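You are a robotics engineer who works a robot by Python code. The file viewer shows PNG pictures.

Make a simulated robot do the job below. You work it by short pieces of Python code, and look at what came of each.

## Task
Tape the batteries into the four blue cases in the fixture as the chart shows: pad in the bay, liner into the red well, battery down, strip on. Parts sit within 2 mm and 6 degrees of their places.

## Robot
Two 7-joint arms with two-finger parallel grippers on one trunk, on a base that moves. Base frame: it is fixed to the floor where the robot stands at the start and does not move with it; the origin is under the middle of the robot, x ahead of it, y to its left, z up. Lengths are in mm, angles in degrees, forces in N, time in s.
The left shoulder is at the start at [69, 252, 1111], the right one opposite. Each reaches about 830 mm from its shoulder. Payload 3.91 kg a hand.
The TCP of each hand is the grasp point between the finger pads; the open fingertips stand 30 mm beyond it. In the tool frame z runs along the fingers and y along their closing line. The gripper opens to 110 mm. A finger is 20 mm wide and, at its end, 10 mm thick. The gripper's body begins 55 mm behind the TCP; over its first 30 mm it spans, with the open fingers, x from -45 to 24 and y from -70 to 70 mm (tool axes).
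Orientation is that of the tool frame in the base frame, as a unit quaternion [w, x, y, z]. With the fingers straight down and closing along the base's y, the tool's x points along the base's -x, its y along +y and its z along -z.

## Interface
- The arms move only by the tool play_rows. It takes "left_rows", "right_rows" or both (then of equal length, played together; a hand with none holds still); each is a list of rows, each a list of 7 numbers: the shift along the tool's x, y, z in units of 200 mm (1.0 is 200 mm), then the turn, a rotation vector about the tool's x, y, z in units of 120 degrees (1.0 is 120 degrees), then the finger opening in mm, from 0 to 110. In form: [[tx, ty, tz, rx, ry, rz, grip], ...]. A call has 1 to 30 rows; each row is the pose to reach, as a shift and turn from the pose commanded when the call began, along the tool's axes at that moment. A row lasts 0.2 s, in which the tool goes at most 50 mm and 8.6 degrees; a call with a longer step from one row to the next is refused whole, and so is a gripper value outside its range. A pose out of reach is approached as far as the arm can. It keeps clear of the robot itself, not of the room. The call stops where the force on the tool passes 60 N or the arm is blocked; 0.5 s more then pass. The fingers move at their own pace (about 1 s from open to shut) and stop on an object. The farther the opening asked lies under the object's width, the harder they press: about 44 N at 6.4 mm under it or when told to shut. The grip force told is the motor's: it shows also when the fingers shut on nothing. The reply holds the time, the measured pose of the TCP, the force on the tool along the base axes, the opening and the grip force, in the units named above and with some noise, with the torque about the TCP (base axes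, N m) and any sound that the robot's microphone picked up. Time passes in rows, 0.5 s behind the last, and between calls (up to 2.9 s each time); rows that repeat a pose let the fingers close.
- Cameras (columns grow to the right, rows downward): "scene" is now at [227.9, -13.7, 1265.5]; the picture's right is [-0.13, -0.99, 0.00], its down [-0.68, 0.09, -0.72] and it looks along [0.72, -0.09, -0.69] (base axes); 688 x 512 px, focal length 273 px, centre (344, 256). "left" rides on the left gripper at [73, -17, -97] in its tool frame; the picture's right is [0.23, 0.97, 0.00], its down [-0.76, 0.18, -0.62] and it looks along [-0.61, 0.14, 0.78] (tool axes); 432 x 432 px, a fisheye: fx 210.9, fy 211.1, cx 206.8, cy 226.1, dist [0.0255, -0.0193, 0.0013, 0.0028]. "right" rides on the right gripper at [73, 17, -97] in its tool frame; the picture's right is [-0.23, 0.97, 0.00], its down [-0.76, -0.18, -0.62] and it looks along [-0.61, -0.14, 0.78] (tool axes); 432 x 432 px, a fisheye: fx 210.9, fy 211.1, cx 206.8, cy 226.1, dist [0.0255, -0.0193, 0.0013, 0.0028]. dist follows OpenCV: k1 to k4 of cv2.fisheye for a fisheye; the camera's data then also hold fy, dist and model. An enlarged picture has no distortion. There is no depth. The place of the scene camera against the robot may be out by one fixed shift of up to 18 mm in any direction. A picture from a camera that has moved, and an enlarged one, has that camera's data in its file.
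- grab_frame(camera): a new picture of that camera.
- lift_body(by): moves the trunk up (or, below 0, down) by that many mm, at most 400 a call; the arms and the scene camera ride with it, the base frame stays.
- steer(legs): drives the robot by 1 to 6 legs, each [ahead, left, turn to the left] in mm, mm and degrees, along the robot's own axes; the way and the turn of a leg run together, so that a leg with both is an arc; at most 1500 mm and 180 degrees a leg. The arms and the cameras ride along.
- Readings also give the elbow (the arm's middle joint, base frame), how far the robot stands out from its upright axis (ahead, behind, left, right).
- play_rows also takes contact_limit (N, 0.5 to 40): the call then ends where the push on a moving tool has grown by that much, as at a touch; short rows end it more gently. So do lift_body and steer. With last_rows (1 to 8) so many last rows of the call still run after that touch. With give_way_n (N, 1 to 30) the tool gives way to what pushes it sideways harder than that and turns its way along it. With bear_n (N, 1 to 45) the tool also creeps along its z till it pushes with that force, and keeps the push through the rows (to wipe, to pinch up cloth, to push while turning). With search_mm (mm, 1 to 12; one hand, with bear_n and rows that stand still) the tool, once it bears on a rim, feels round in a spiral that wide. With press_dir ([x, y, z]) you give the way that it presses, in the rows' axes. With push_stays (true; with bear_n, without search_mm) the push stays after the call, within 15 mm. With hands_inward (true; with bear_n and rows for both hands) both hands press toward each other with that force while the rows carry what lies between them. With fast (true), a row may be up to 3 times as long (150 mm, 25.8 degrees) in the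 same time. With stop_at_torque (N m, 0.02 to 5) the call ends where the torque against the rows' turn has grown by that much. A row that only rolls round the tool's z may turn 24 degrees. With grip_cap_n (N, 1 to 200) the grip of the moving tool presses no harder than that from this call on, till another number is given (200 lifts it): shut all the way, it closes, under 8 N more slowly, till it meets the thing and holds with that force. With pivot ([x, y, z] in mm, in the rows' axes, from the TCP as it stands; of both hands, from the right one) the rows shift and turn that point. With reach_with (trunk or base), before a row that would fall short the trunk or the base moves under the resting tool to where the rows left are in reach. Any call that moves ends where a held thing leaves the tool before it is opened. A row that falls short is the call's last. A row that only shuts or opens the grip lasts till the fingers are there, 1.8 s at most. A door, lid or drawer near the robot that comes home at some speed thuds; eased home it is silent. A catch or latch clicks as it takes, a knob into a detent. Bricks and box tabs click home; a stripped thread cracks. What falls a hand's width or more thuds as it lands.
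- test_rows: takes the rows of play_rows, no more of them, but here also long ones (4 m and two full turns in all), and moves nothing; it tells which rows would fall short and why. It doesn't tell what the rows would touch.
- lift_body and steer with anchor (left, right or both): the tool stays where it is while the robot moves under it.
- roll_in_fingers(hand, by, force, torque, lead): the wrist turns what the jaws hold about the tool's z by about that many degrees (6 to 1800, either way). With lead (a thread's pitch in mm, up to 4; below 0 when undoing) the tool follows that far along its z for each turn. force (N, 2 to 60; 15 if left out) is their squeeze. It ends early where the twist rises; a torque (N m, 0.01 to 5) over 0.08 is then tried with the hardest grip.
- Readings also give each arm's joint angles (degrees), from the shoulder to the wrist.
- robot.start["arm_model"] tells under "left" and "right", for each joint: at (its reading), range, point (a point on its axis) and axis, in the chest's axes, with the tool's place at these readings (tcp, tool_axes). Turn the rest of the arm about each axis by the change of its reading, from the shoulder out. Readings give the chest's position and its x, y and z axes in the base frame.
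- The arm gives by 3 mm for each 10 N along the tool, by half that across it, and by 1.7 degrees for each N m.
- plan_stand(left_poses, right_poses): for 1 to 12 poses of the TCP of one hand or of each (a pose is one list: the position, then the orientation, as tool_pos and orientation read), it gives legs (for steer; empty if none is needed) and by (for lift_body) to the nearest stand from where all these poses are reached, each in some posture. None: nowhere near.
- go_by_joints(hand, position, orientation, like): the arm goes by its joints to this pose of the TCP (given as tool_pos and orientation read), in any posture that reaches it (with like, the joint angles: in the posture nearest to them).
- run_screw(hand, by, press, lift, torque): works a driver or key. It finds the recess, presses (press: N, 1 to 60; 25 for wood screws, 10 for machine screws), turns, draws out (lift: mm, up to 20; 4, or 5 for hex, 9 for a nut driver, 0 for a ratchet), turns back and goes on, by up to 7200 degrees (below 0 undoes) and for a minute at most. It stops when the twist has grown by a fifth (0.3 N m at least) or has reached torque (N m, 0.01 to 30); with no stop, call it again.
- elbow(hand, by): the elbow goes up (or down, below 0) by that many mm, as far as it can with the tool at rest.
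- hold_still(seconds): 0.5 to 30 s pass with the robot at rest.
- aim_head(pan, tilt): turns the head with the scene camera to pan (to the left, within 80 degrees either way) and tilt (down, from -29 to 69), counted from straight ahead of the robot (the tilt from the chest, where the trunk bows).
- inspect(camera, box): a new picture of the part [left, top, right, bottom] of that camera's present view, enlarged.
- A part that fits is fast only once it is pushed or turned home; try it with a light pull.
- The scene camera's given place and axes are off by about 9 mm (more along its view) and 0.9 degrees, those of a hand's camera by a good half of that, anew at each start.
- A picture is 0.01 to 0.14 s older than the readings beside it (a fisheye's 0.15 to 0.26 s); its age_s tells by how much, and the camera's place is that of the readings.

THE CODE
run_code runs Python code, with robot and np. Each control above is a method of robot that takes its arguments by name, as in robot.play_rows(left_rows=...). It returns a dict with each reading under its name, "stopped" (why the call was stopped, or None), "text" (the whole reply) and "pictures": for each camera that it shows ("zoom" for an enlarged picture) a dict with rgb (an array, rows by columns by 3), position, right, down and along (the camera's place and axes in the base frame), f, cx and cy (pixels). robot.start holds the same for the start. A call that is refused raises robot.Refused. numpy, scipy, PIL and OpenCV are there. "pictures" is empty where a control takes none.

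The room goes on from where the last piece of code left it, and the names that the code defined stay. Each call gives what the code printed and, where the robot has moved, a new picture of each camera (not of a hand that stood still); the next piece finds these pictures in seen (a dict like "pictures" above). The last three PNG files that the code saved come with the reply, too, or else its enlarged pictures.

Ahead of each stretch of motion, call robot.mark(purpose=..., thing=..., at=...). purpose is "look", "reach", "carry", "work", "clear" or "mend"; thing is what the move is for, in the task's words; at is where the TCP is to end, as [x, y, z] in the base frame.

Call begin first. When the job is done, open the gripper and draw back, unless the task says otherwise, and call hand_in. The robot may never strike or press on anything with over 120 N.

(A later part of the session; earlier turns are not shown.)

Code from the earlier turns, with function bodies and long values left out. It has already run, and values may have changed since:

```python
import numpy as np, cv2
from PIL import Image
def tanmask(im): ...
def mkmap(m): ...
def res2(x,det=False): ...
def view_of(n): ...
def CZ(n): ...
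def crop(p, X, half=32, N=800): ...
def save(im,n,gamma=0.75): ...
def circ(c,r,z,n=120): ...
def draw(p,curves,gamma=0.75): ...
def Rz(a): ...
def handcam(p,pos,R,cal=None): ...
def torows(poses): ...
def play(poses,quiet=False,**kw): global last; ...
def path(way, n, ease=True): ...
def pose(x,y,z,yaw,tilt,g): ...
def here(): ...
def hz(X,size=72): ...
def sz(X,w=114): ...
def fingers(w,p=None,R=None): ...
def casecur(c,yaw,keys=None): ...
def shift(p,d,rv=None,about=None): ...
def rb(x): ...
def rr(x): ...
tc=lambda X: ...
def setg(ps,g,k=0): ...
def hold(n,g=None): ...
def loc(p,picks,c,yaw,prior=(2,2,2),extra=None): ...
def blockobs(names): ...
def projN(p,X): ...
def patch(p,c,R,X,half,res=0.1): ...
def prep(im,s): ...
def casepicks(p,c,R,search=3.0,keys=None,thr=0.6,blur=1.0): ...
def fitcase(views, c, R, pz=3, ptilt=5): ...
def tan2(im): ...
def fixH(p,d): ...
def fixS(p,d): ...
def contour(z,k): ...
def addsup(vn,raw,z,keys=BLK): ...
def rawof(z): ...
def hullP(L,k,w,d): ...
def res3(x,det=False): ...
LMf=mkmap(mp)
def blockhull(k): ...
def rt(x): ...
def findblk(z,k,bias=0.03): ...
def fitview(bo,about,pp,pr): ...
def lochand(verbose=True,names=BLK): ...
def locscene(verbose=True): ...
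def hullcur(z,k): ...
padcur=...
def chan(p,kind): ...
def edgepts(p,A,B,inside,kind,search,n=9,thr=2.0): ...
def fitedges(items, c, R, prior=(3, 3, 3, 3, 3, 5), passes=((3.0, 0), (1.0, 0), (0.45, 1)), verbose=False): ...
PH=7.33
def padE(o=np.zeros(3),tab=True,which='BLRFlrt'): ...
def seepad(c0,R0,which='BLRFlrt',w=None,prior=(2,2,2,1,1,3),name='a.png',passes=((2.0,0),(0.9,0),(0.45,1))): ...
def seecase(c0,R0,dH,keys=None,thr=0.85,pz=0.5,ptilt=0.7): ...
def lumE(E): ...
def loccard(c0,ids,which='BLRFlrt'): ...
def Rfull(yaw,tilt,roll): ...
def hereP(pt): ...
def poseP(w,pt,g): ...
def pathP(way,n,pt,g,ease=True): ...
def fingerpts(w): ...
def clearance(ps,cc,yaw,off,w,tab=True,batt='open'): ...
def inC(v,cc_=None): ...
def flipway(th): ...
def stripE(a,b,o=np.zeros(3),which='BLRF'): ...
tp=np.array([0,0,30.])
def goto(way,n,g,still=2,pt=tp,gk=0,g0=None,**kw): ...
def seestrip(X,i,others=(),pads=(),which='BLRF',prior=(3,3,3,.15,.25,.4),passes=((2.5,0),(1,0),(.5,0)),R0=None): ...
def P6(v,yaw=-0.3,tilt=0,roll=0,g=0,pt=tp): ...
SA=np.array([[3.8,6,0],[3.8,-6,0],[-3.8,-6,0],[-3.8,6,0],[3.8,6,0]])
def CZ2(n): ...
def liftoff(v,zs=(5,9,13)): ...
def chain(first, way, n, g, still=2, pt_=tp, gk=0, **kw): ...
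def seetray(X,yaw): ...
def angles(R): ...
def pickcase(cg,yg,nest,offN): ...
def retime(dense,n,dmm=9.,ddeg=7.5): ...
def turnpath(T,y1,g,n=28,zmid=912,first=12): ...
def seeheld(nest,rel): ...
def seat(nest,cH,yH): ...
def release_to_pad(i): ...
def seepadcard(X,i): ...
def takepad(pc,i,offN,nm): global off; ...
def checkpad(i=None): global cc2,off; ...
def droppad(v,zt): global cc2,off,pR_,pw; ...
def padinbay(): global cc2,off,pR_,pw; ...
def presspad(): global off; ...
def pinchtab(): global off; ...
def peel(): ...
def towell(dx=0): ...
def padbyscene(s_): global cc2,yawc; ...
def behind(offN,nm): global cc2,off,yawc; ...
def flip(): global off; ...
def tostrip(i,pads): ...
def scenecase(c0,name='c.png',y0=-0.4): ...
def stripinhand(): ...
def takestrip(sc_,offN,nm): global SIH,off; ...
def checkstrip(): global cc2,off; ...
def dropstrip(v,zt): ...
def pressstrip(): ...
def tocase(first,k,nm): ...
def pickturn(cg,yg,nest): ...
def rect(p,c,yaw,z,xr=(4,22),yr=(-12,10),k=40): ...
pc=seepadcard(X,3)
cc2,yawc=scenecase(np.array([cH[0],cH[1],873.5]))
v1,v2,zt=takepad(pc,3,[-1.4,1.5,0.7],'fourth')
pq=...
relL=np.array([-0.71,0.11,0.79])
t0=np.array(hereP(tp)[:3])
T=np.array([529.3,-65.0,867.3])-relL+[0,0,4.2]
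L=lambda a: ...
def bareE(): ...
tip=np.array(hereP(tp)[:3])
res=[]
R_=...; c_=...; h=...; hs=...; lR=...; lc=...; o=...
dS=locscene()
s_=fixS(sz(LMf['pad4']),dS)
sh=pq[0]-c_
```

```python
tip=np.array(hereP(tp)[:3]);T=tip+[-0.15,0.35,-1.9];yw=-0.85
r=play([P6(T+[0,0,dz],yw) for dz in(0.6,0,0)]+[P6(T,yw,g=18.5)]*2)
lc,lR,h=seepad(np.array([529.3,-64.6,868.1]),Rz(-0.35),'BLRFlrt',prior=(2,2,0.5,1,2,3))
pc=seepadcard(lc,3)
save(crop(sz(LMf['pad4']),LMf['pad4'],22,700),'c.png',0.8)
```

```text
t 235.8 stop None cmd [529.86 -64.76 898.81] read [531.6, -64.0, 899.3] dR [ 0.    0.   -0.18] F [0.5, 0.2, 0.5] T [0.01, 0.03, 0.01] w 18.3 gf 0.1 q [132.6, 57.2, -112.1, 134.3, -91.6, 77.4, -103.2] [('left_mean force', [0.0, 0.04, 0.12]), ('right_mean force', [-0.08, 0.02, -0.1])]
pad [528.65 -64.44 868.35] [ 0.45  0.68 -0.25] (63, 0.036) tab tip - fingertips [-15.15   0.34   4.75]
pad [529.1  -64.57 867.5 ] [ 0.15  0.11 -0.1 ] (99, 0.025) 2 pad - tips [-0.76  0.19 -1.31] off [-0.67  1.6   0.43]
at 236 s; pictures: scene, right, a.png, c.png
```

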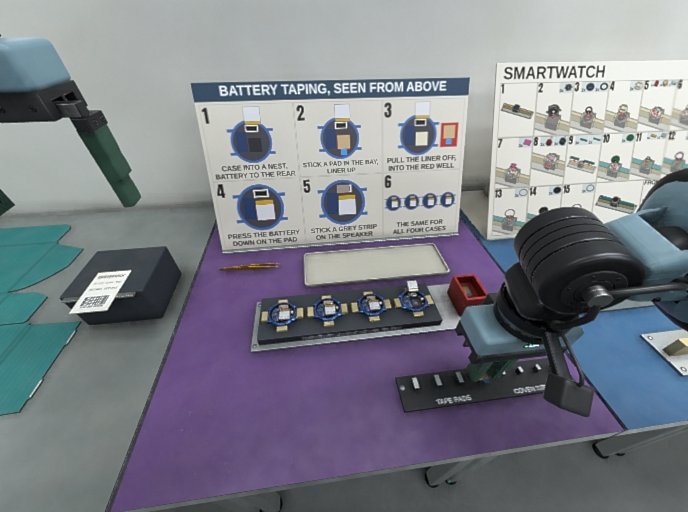

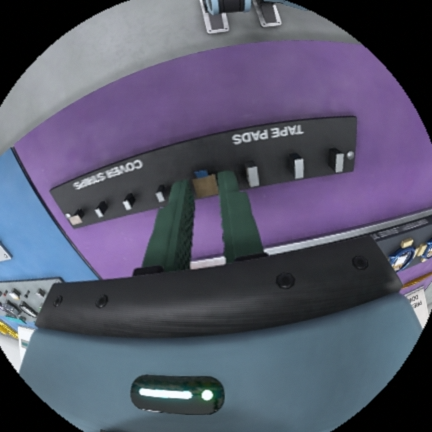

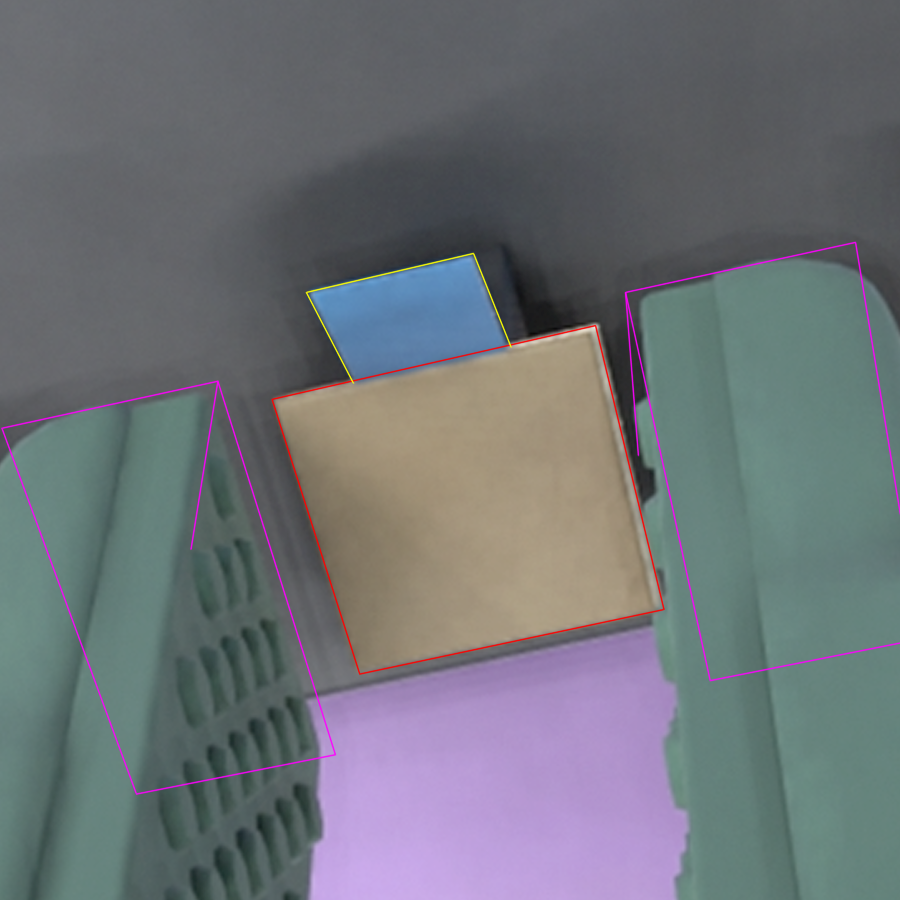

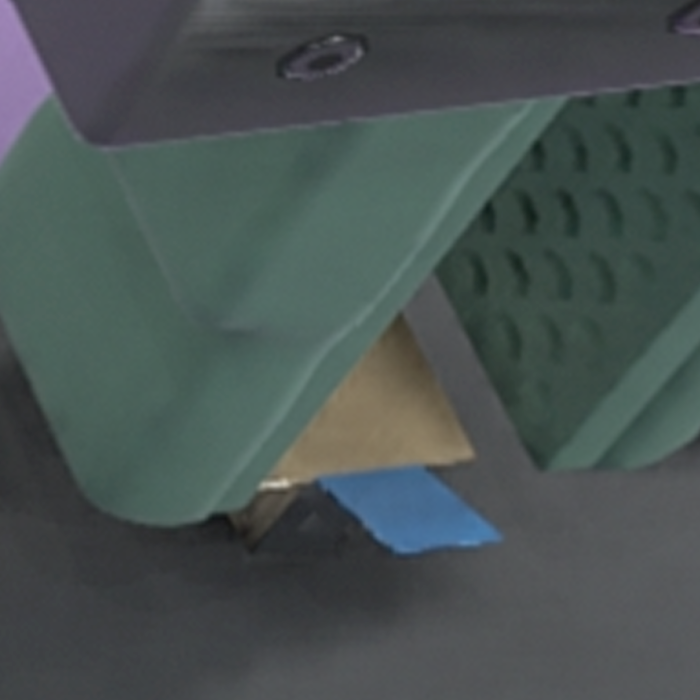

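```python
G=np.array([pc[0]+0.3,pc[1]+0.05,865.55])
robot.mark(purpose='mend',thing='tape pad with its liner, by the side edges, deeper',at=list(map(float,G+[0,0,30])))
r=play([P6(G+[0,0,dz],-0.4,g=18.5) for dz in(1.2,0)]+[P6(G,-0.4,g=0)]*2,grip_cap_n=10)
assert 13<r['right_gripper_width']<15.2
tip=np.array(hereP(tp)[:3]);lc,lR,h=seepad(tip+[-0.3,0,2],Rz(-0.3),'BFlrt',prior=(1.5,0.3,1,.5,3,1),name='b.png');print('liner-tips',lc-tip)
r=play([P6(G+[0,0,dz],-0.4) for dz in(1.2,3.5,6,6,6)])
tip=np.array(hereP(tp)[:3]);lc,lR,h=seepad(tip+[-0.3,0,2],Rz(-0.3),'BFlrt',prior=(1.5,0.3,1,.5,3,1));print('liner-tips',lc-tip)
save(crop(sz(LMf['pad4']),LMf['pad4'],22,700),'c.png',0.8)
```

```text
t 237.1 stop None cmd [529.4  -64.52 895.55] read [530.5, -65.2, 894.5] dR [ 0.    0.   -0.29] F [0.4, -0.2, 0.1] T [-0.03, -0.02, 0.0] w 14.4 gf 9.5 q [132.1, 57.1, -112.3, 134.4, -92.3, 77.2, -103.4] [('left_mean force', [-0.2, -0.05, -0.37]), ('right_mean force', [0.73, -0.43, 0.07])]
pad [529.87 -64.56 866.89] [ 0.18 -0.71 -0.03] (44, 0.014) tab tip - fingertips [-13.59  -0.05   6.22]
liner-tips [ 0.47 -0.04  1.34]
t 238.2 stop None cmd [529.4  -64.52 901.55] read [530.2, -64.0, 901.1] dR [ 0.    0.   -0.29] F [-0.7, 0.1, -0.3] T [0.0, 0.02, -0.01] w 14.4 gf 10.0 q [132.7, 57.3, -111.7, 134.5, -91.3, 77.8, -103.6] [('left_mean force', [0.13, 0.19, -0.09]), ('right_mean force', [-0.25, 0.35, -0.08])]
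pad [529.74 -64.51 873.32] [ 0.25 -1.01  0.03] (36, 0.027) tab tip - fingertips [-13.75  -0.02   6.57]
liner-tips [0.34 0.01 1.77]
at 238 s; pictures: scene, right, b.png, a.png, c.png
```

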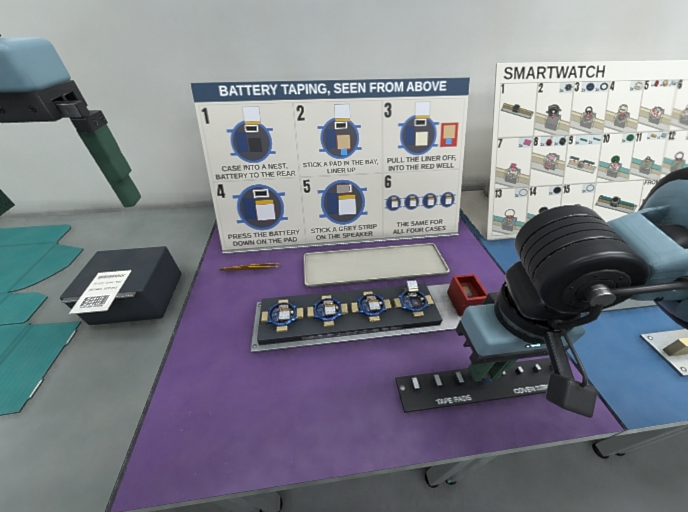

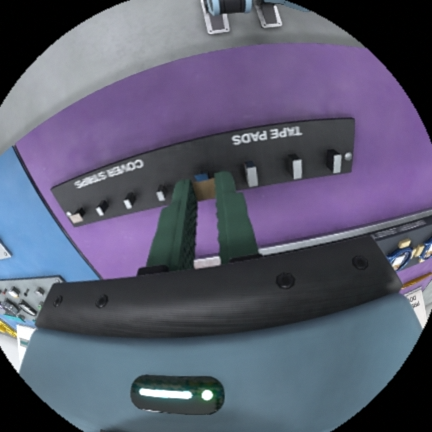

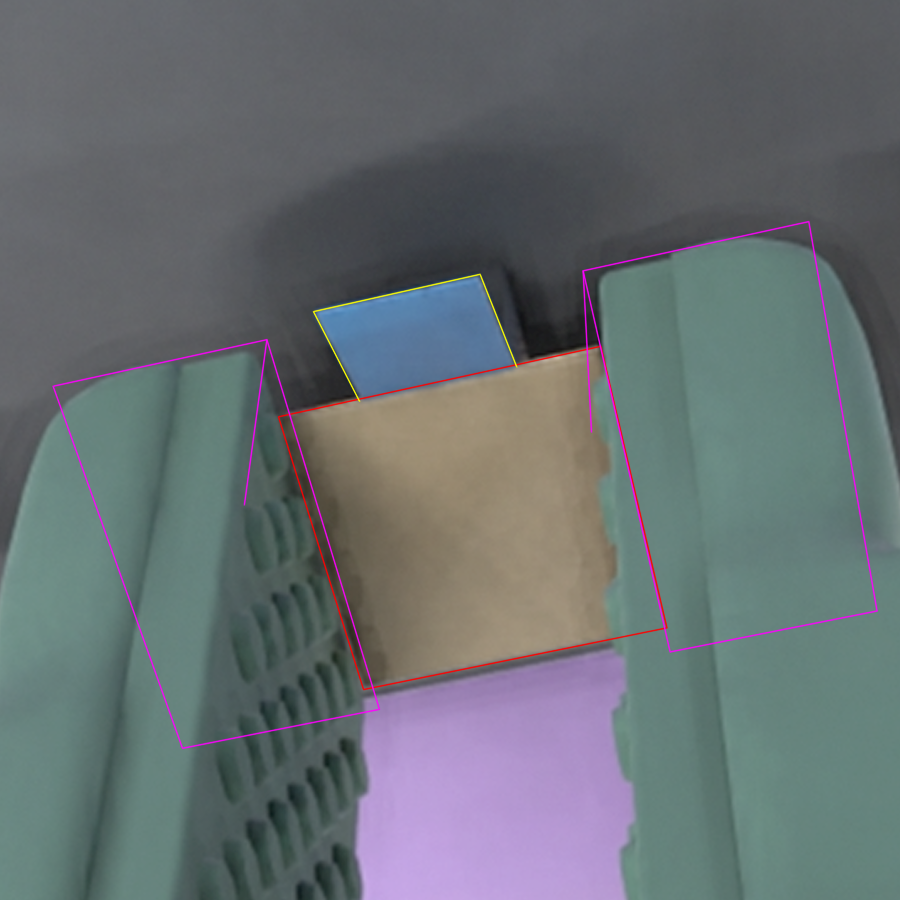

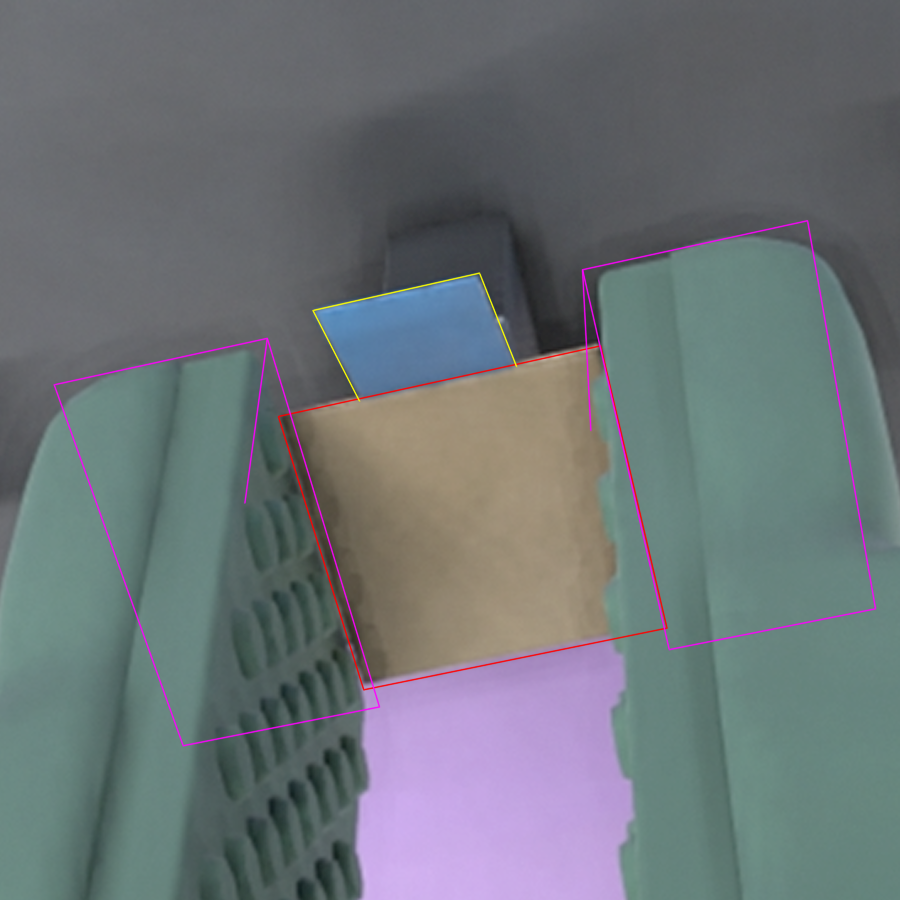

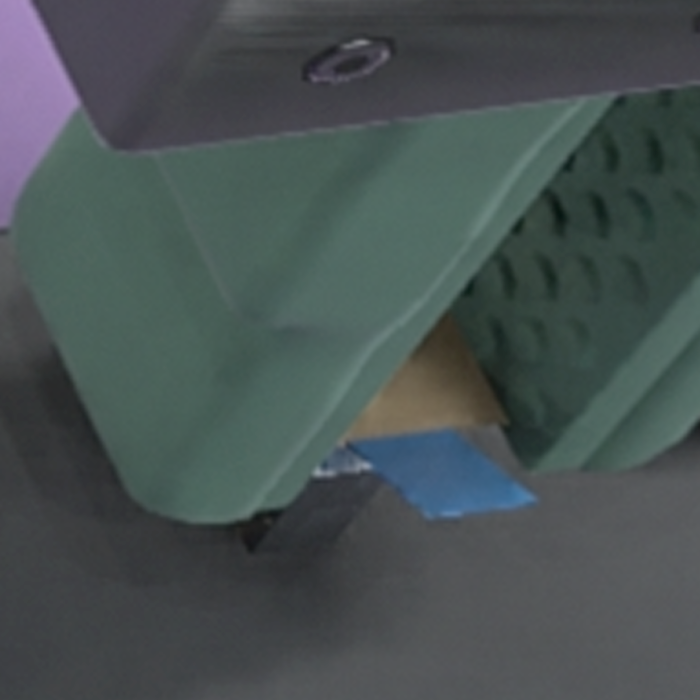

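```python
off=np.array([-1.9,1.6,0.2]);T=inC([-3.95,-3.8,14]);G=np.array(hereP(tp)[:3])
robot.mark(purpose='carry',thing='tape pad with its liner into the bay of the fourth case',at=list(map(float,T+[0,0,25.6])))
L=lambda a:(G+(T-G)*a)[:2]
r=goto([[*L(.08),888,-0.4,0,0],[*L(.5),902,-0.7,0,0],[*L(.93),898,yawc-0.2,0,0],[*T,yawc-0.2,0,0]],12,0)
v1,v2,zt=checkpad(3);print(v1,v2,zt)
```

```text
t 241.1 stop None cmd [654.99  -9.63 917.3 ] read [655.0, -9.3, 917.6] dR [-0.12 -0.34  0.08] F [0.6, 0.8, 0.3] T [0.02, 0.0, -0.01] w 14.4 gf 9.4 q [131.2, 38.7, -107.7, 106.1, -83.4, 78.1, -113.8] [('left_mean force', [-0.07, -0.1, 0.06]), ('right_mean force', [-0.13, -0.1, 0.03])]
hand off [-1.36  2.    0.18  0.13  0.01  0.1 ] ['n2R', 'n3R', 'n3F', 'n4L', 'n4F'] rms 0.25
pad [655.41  -9.71 888.6 ] [ 0.2  -0.52 -0.49] (44, 0.016) tab tip - fingertips [-13.62   0.03   6.22]
case [657.42  -4.5  873.5 ] [ 0.   -0.   -0.82] 0.0 {'spk2': 0.94}
pad in case (scene pose) [-2.99 -3.46 15.28] (hand pose) [-3.32 -3.25 15.28] tips z 13.980061659387957 pad-tips [ 0.42 -0.07  1.3 ]
[-2.99 -3.46 15.28] [-3.32 -3.25 15.28] 13.980061659387957
at 241 s; pictures: scene, right, a.png, b.png, c.png
```

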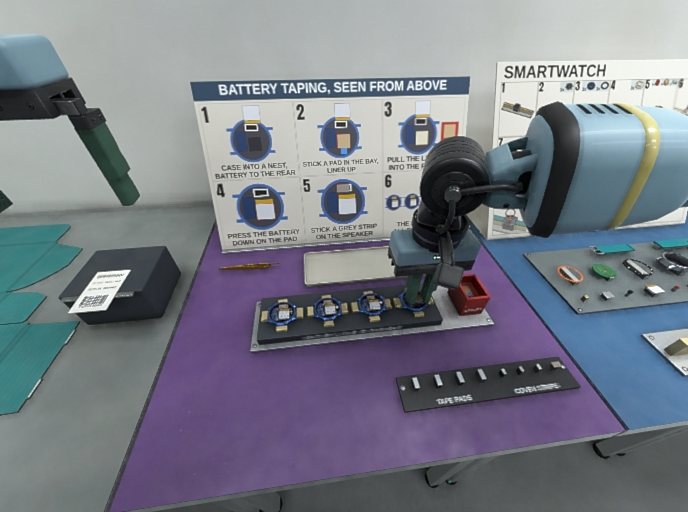

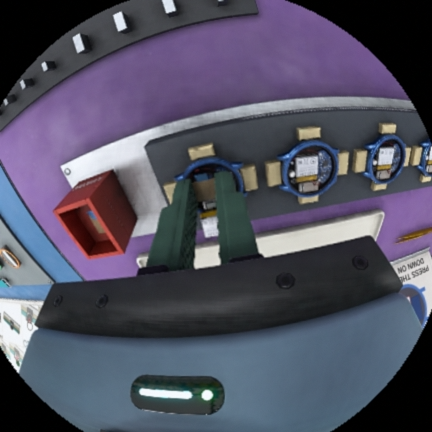

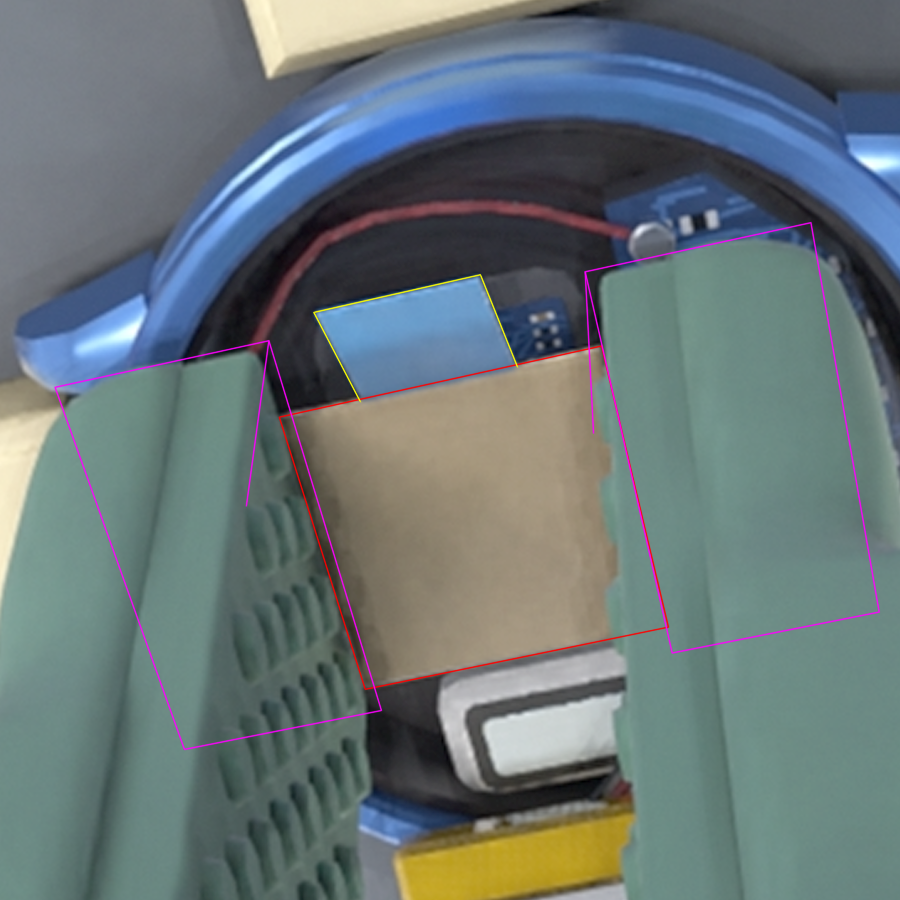

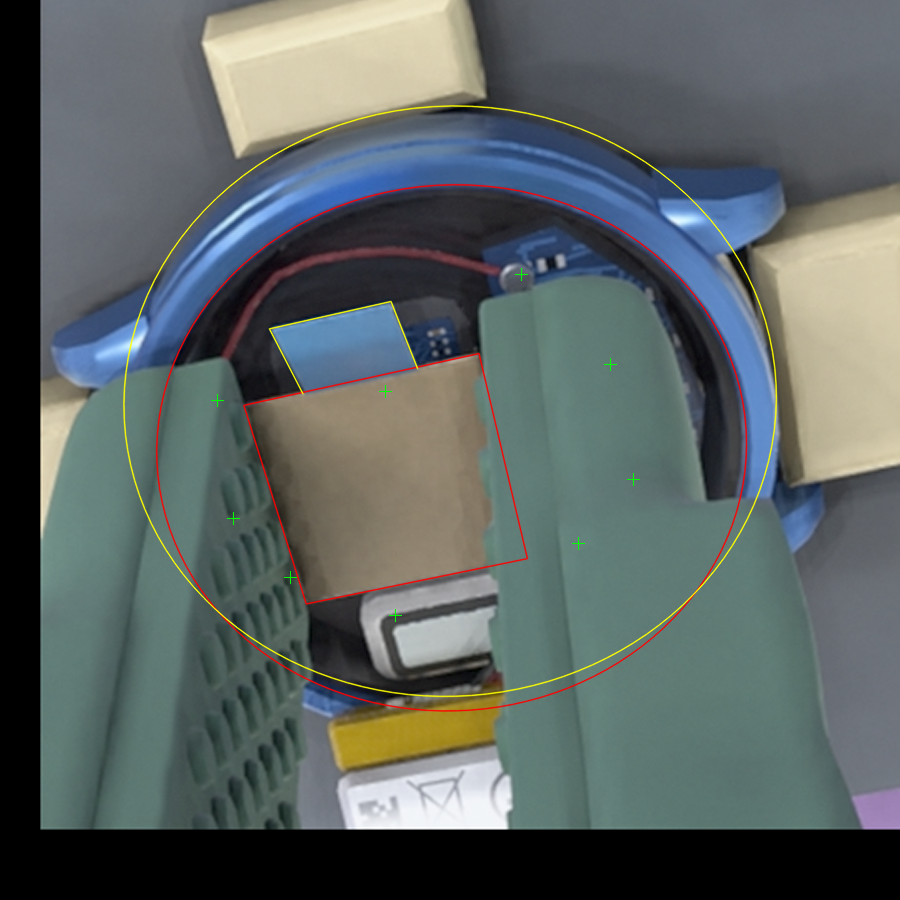

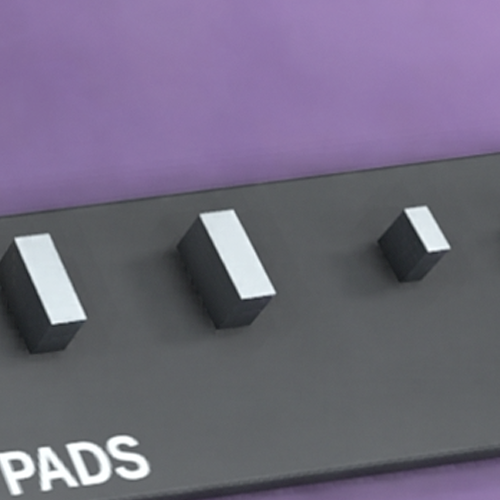

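```python
res=droppad((v1+v2)/2+[-0.25,0,0],zt);print(res)
```

```text
t 242.3 stop None cmd [654.6  -10.07 913.17] read [656.0, -9.4, 912.8] dR [-0.12 -0.34 -0.12] F [-0.3, -0.3, -0.1] T [0.03, -0.01, -0.01] w 14.4 gf 9.6 q [130.7, 38.9, -107.9, 106.3, -84.0, 77.7, -113.7] [('left_mean force', [0.16, -0.07, 0.05]), ('right_mean force', [-0.03, -0.07, 0.1])]
hand off [-1.96  1.53  0.1   0.13 -0.05 -0.11] ['n2R', 'n3R', 'n3F', 'n4L', 'n4F'] rms 0.30
pad [655.   -10.14 884.49] [ 0.21 -0.54 -0.31] (44, 0.019) tab tip - fingertips [-13.64  -0.01   6.24]
case [657.48  -4.52 873.5 ] [-0.  -0.  -0.8] 0.0 {'spk2': 0.94}
pad in case (scene pose) [-3.99 -4.38 11.09] (hand pose) [-4.38 -4.15 11.09] tips z 9.774698571811427 pad-tips [ 0.41 -0.07  1.32]
t 243.2 stop None cmd [654.6  -10.07 913.17] read [656.2, -9.3, 912.8] dR [-0.11  0.23 -0.23] F [-0.3, -0.6, 0.1] T [-0.02, 0.01, -0.04] w 18.4 gf 0.2 q [130.6, 38.8, -107.8, 105.8, -83.4, 77.9, -114.1] [('left_mean force', [0.25, 0.07, 0.04]), ('right_mean force', [0.12, 0.0, -0.06])]
case [657.52  -4.52 873.5 ] [-0.   -0.   -0.79] 0.0 {'spk2': 0.96}
pad [654.85  -9.98 878.23] [ 0.22 -0.03 -0.28] (45, 0.018) tab tip - fingertips [-13.75   0.14   0.1 ]
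pad in bay [-4.28 -4.06  5.  ]
None
at 243 s; pictures: scene, right, b.png, a.png, c.png
```

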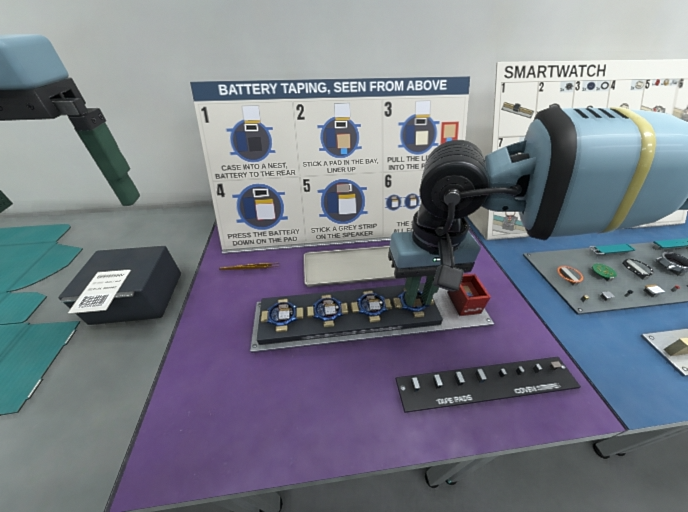

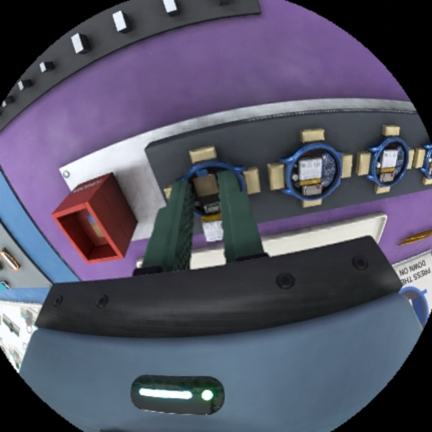

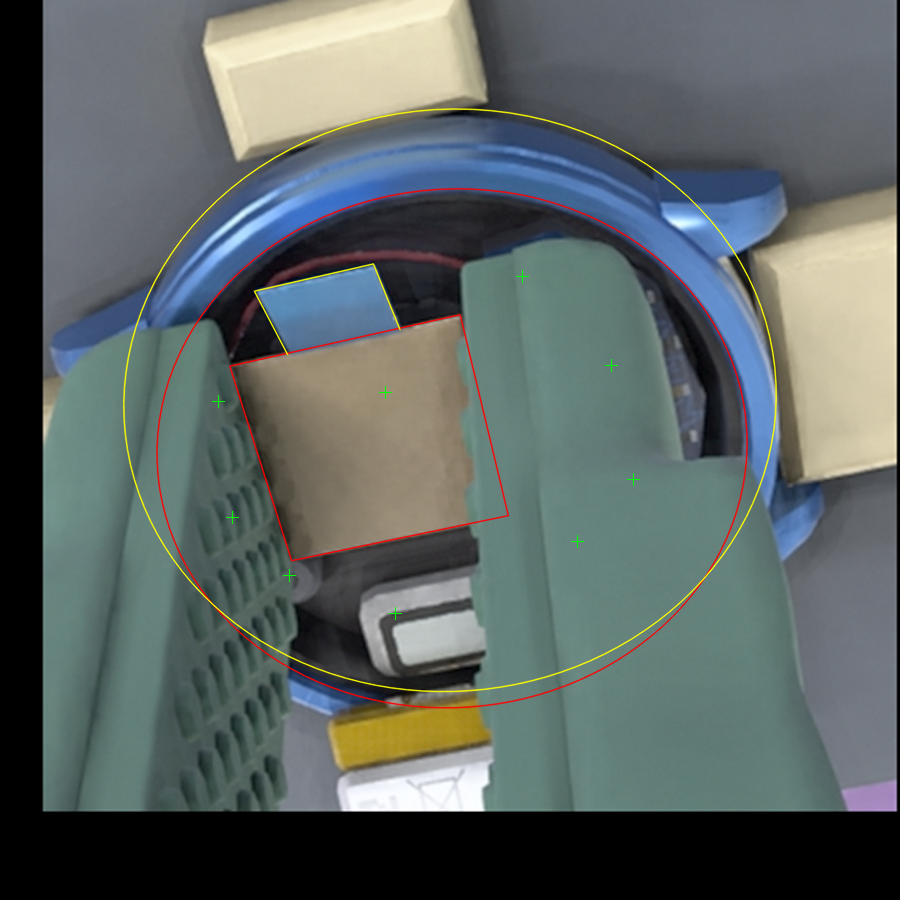

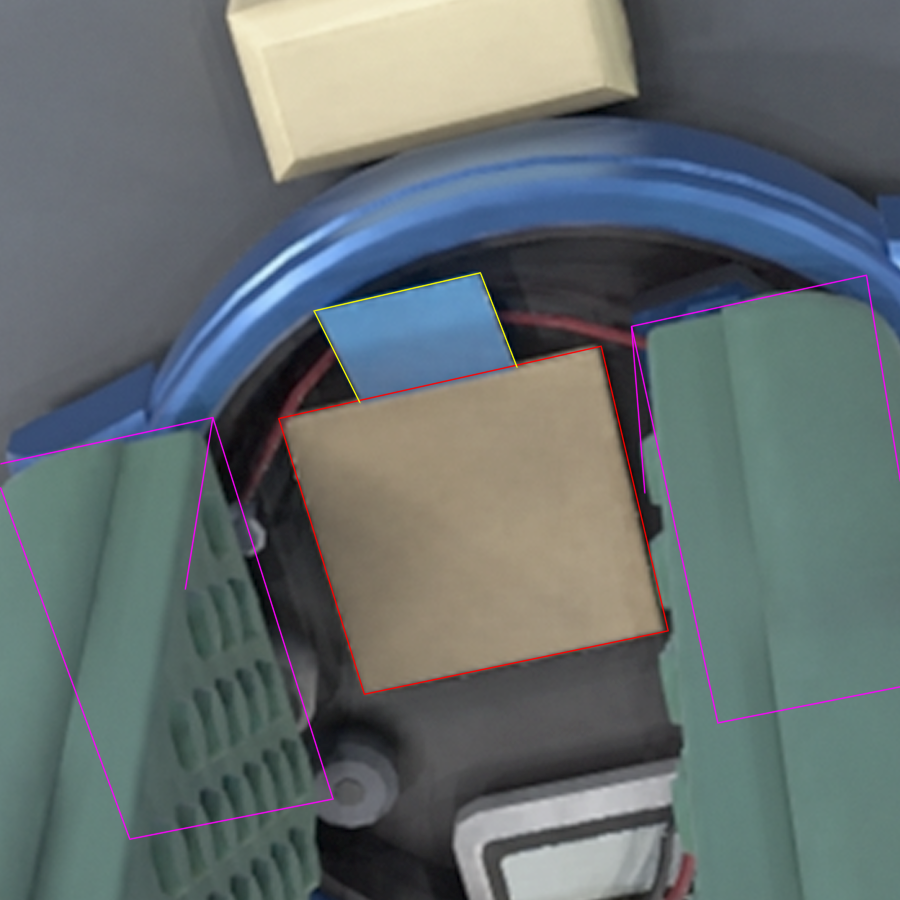

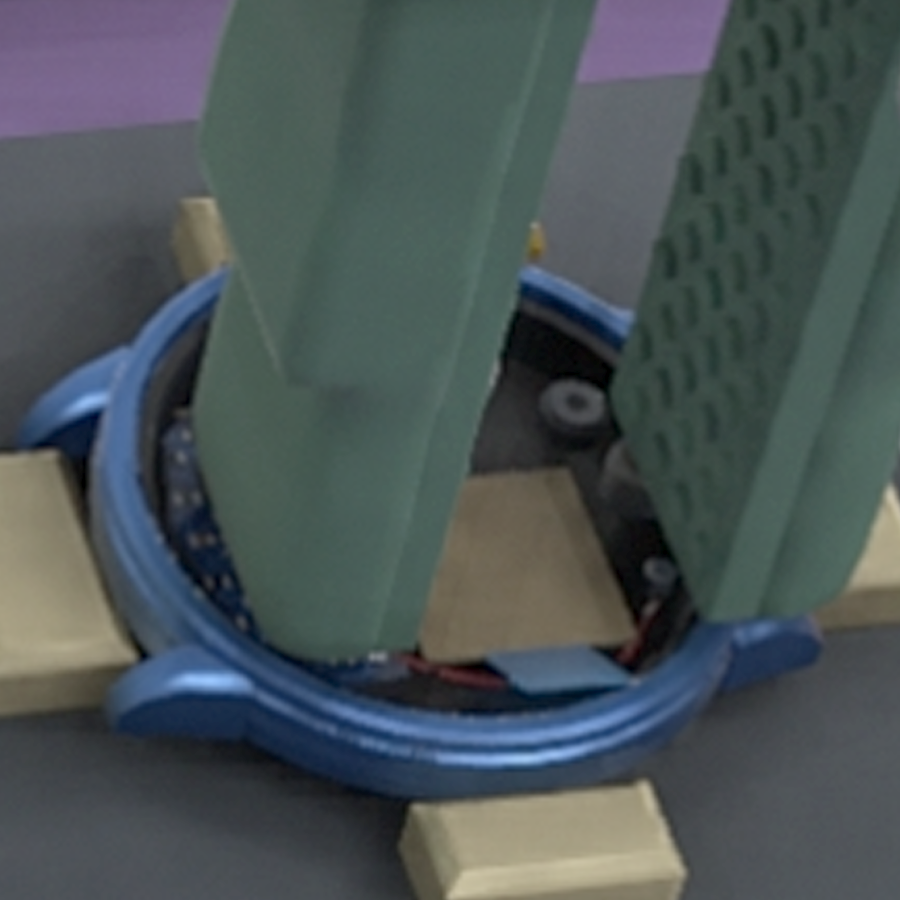

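```python
presspad()
```

```text
[('rim', 1.4), ('rim', 2.8), ('rim', 3.2), ('cyl', 5.5), ('floor', 6.6), ('floor', 5.7), ('floor', 3.2), ('floor', 1.0)]
t 246.7 stop None cmd [652.08  -1.08 906.73] read [653.2, -1.2, 911.6] dR [-0.25 -0.29 -0.14] F [-1.1, -1.0, 12.1] T [-0.23, 0.02, -0.03] w 18.2 gf 0.1 q [128.6, 49.0, -107.9, 122.0, -107.7, 61.0, -98.5] [('left_mean force', [0.13, 0.12, -0.1]), ('right_mean force', [-1.11, -1.19, 12.18])]
hand off [-1.3   1.19  6.05  0.01 -0.03  0.05] ['n3R', 'n3F', 'n4R', 'n4F'] rms 0.45
corner in case frame [-5.94 -6.97  4.18]
at 247 s; pictures: scene, right, b.png, c.png
```

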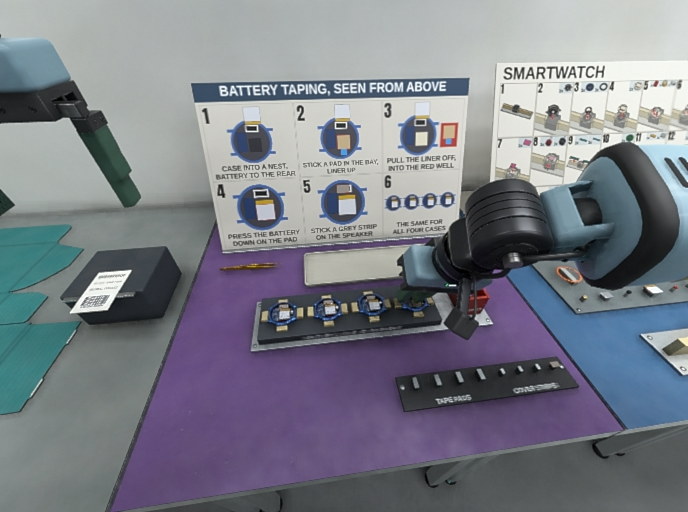

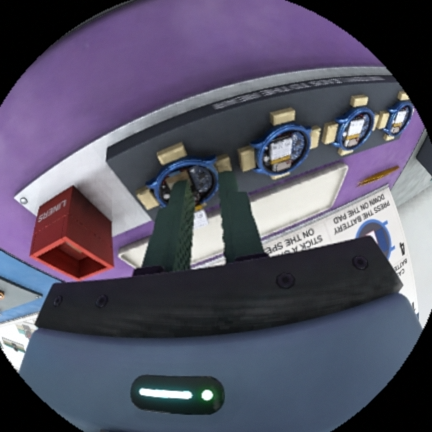

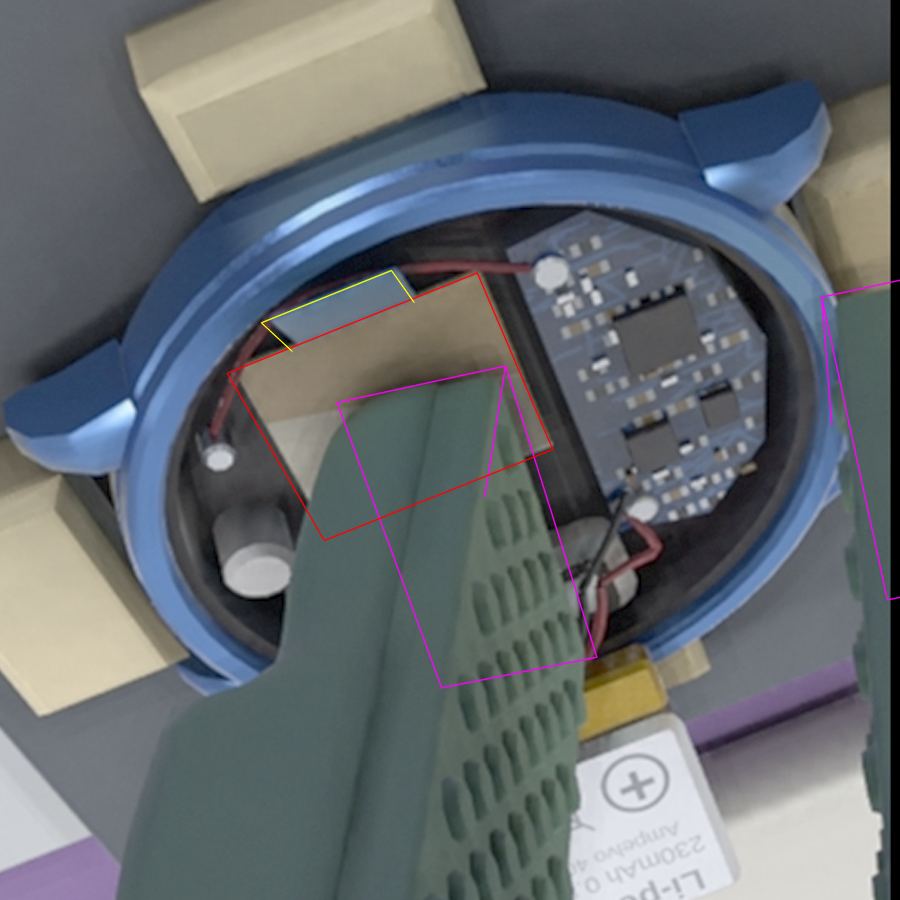

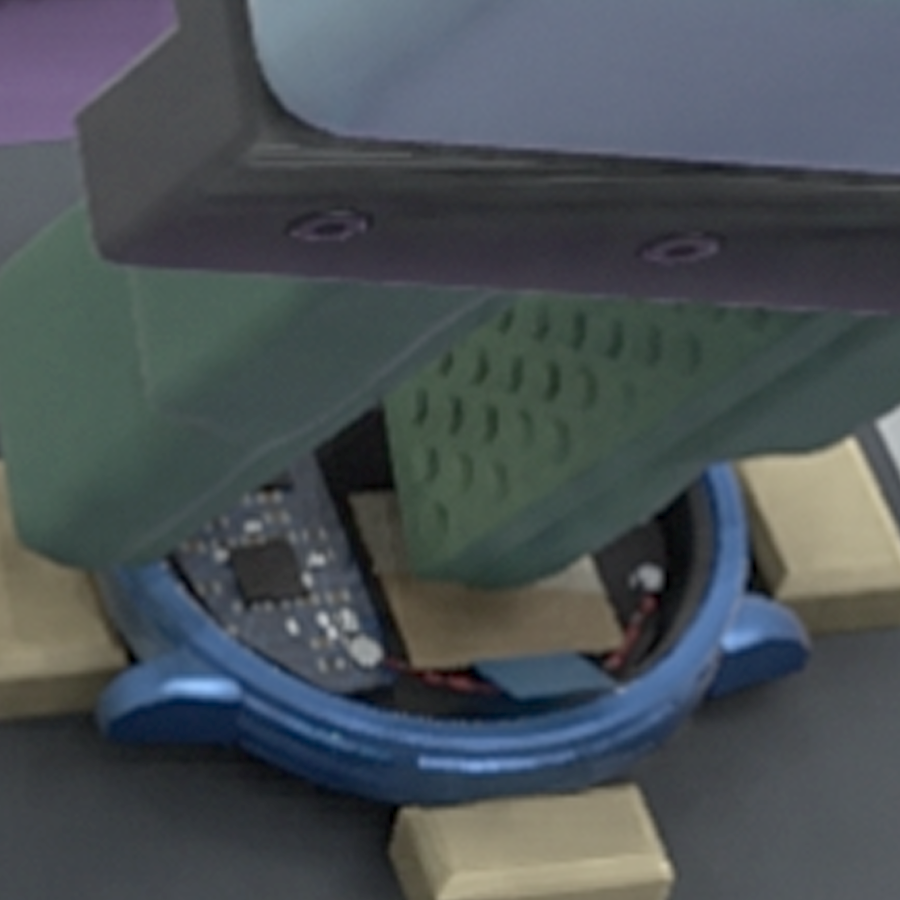

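```python
r=pinchtab()
```

```text
t 249.4 stop None cmd [641.55  -9.79 914.43] read [643.6, -6.9, 914.0] dR [ 0.23  0.23 -0.12] F [-0.3, -0.2, 0.3] T [0.01, -0.02, 0.0] w 12.2 gf 0.1 q [131.0, 39.8, -108.2, 108.8, -83.7, 77.4, -112.4] [('left_mean force', [-0.07, 0.31, 0.34]), ('right_mean force', [0.11, -0.03, -0.14])]
hand off [-1.95  1.87  0.68  0.24 -0.02  0.09] ['n2R', 'n3R', 'n3F', 'n4L', 'n4F'] rms 0.45
pad [655.18 -10.34 877.67] [ 0.13  0.78 -0.78] (41, 0.022) tab tip - fingertips [-0.3  -0.37 -1.52]
pad in case [-4.24 -4.01  4.85] tips z 11.613464654809263
t 250.3 stop None cmd [641.55 -10.09 911.67] read [642.1, -9.8, 913.0] dR [ 0.12  0.11 -0.12] F [-0.6, -1.5, 4.6] T [-0.02, 0.0, -0.03] w 12.2 gf 0.1 q [130.8, 39.8, -108.3, 108.8, -84.1, 77.2, -112.3] [('left_mean force', [0.29, 0.16, 0.44]), ('right_mean force', [-0.22, -1.08, 3.1])]
t 251.3 stop None cmd [641.55 -10.09 911.67] read [642.1, -9.7, 913.0] dR [ 0.11 -0.12 -0.12] F [-0.4, 0.1, 4.6] T [0.0, 0.03, 0.01] w 6.2 gf 18.8 q [130.8, 39.8, -108.3, 108.9, -84.2, 77.2, -112.2] [('left_mean force', [-0.03, 0.18, -0.05]), ('right_mean force', [-0.43, -0.65, 4.08])]
at 251 s; pictures: scene, right, a.png
```

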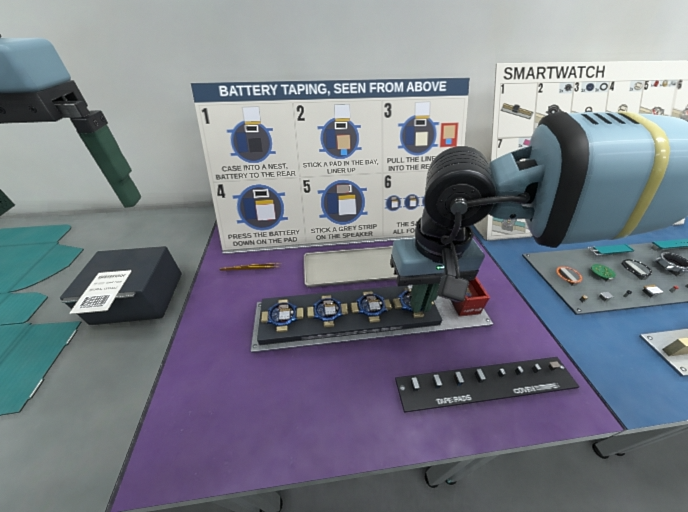

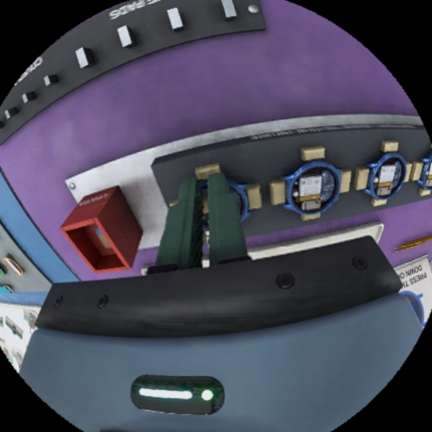

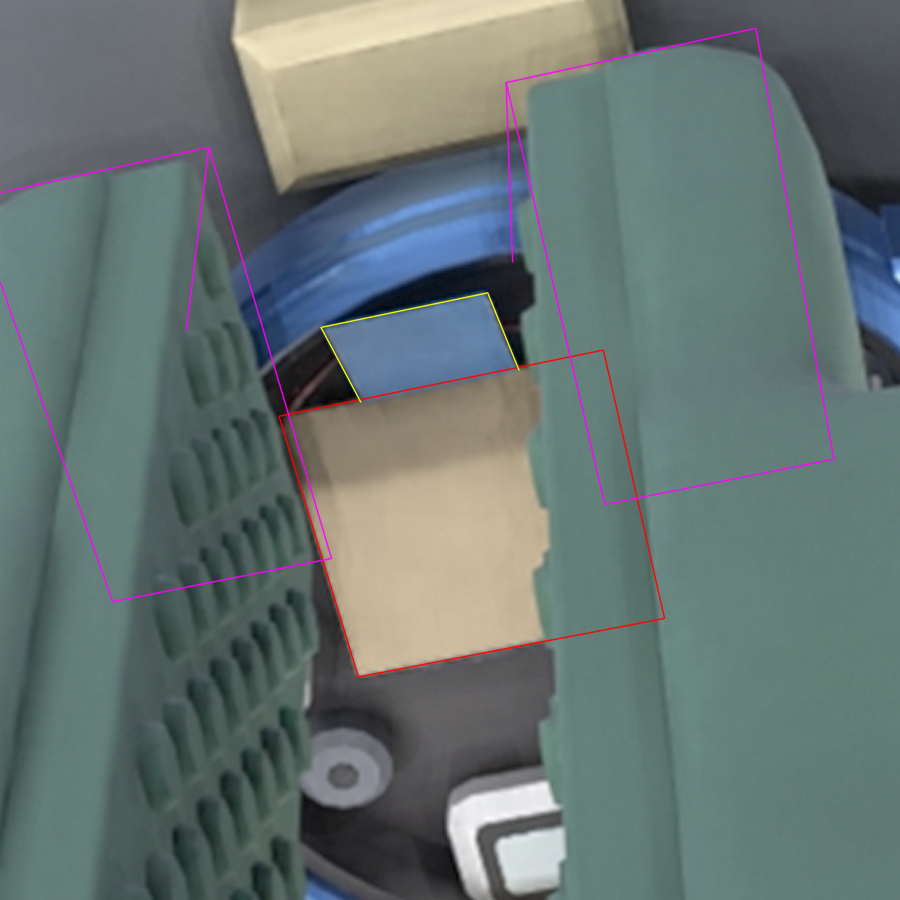

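```python
peel()
```

```text
t 252.8 stop None cmd [641.55 -10.09 923.67] read [641.9, -8.8, 922.7] dR [ 0.11 -0.12 -0.12] F [-0.6, -0.2, -0.8] T [0.03, 0.01, 0.03] w 6.1 gf 19.0 q [131.7, 40.0, -107.5, 109.1, -83.1, 78.4, -112.4] []
at 253 s; pictures: scene, right, a.png, c.png
```

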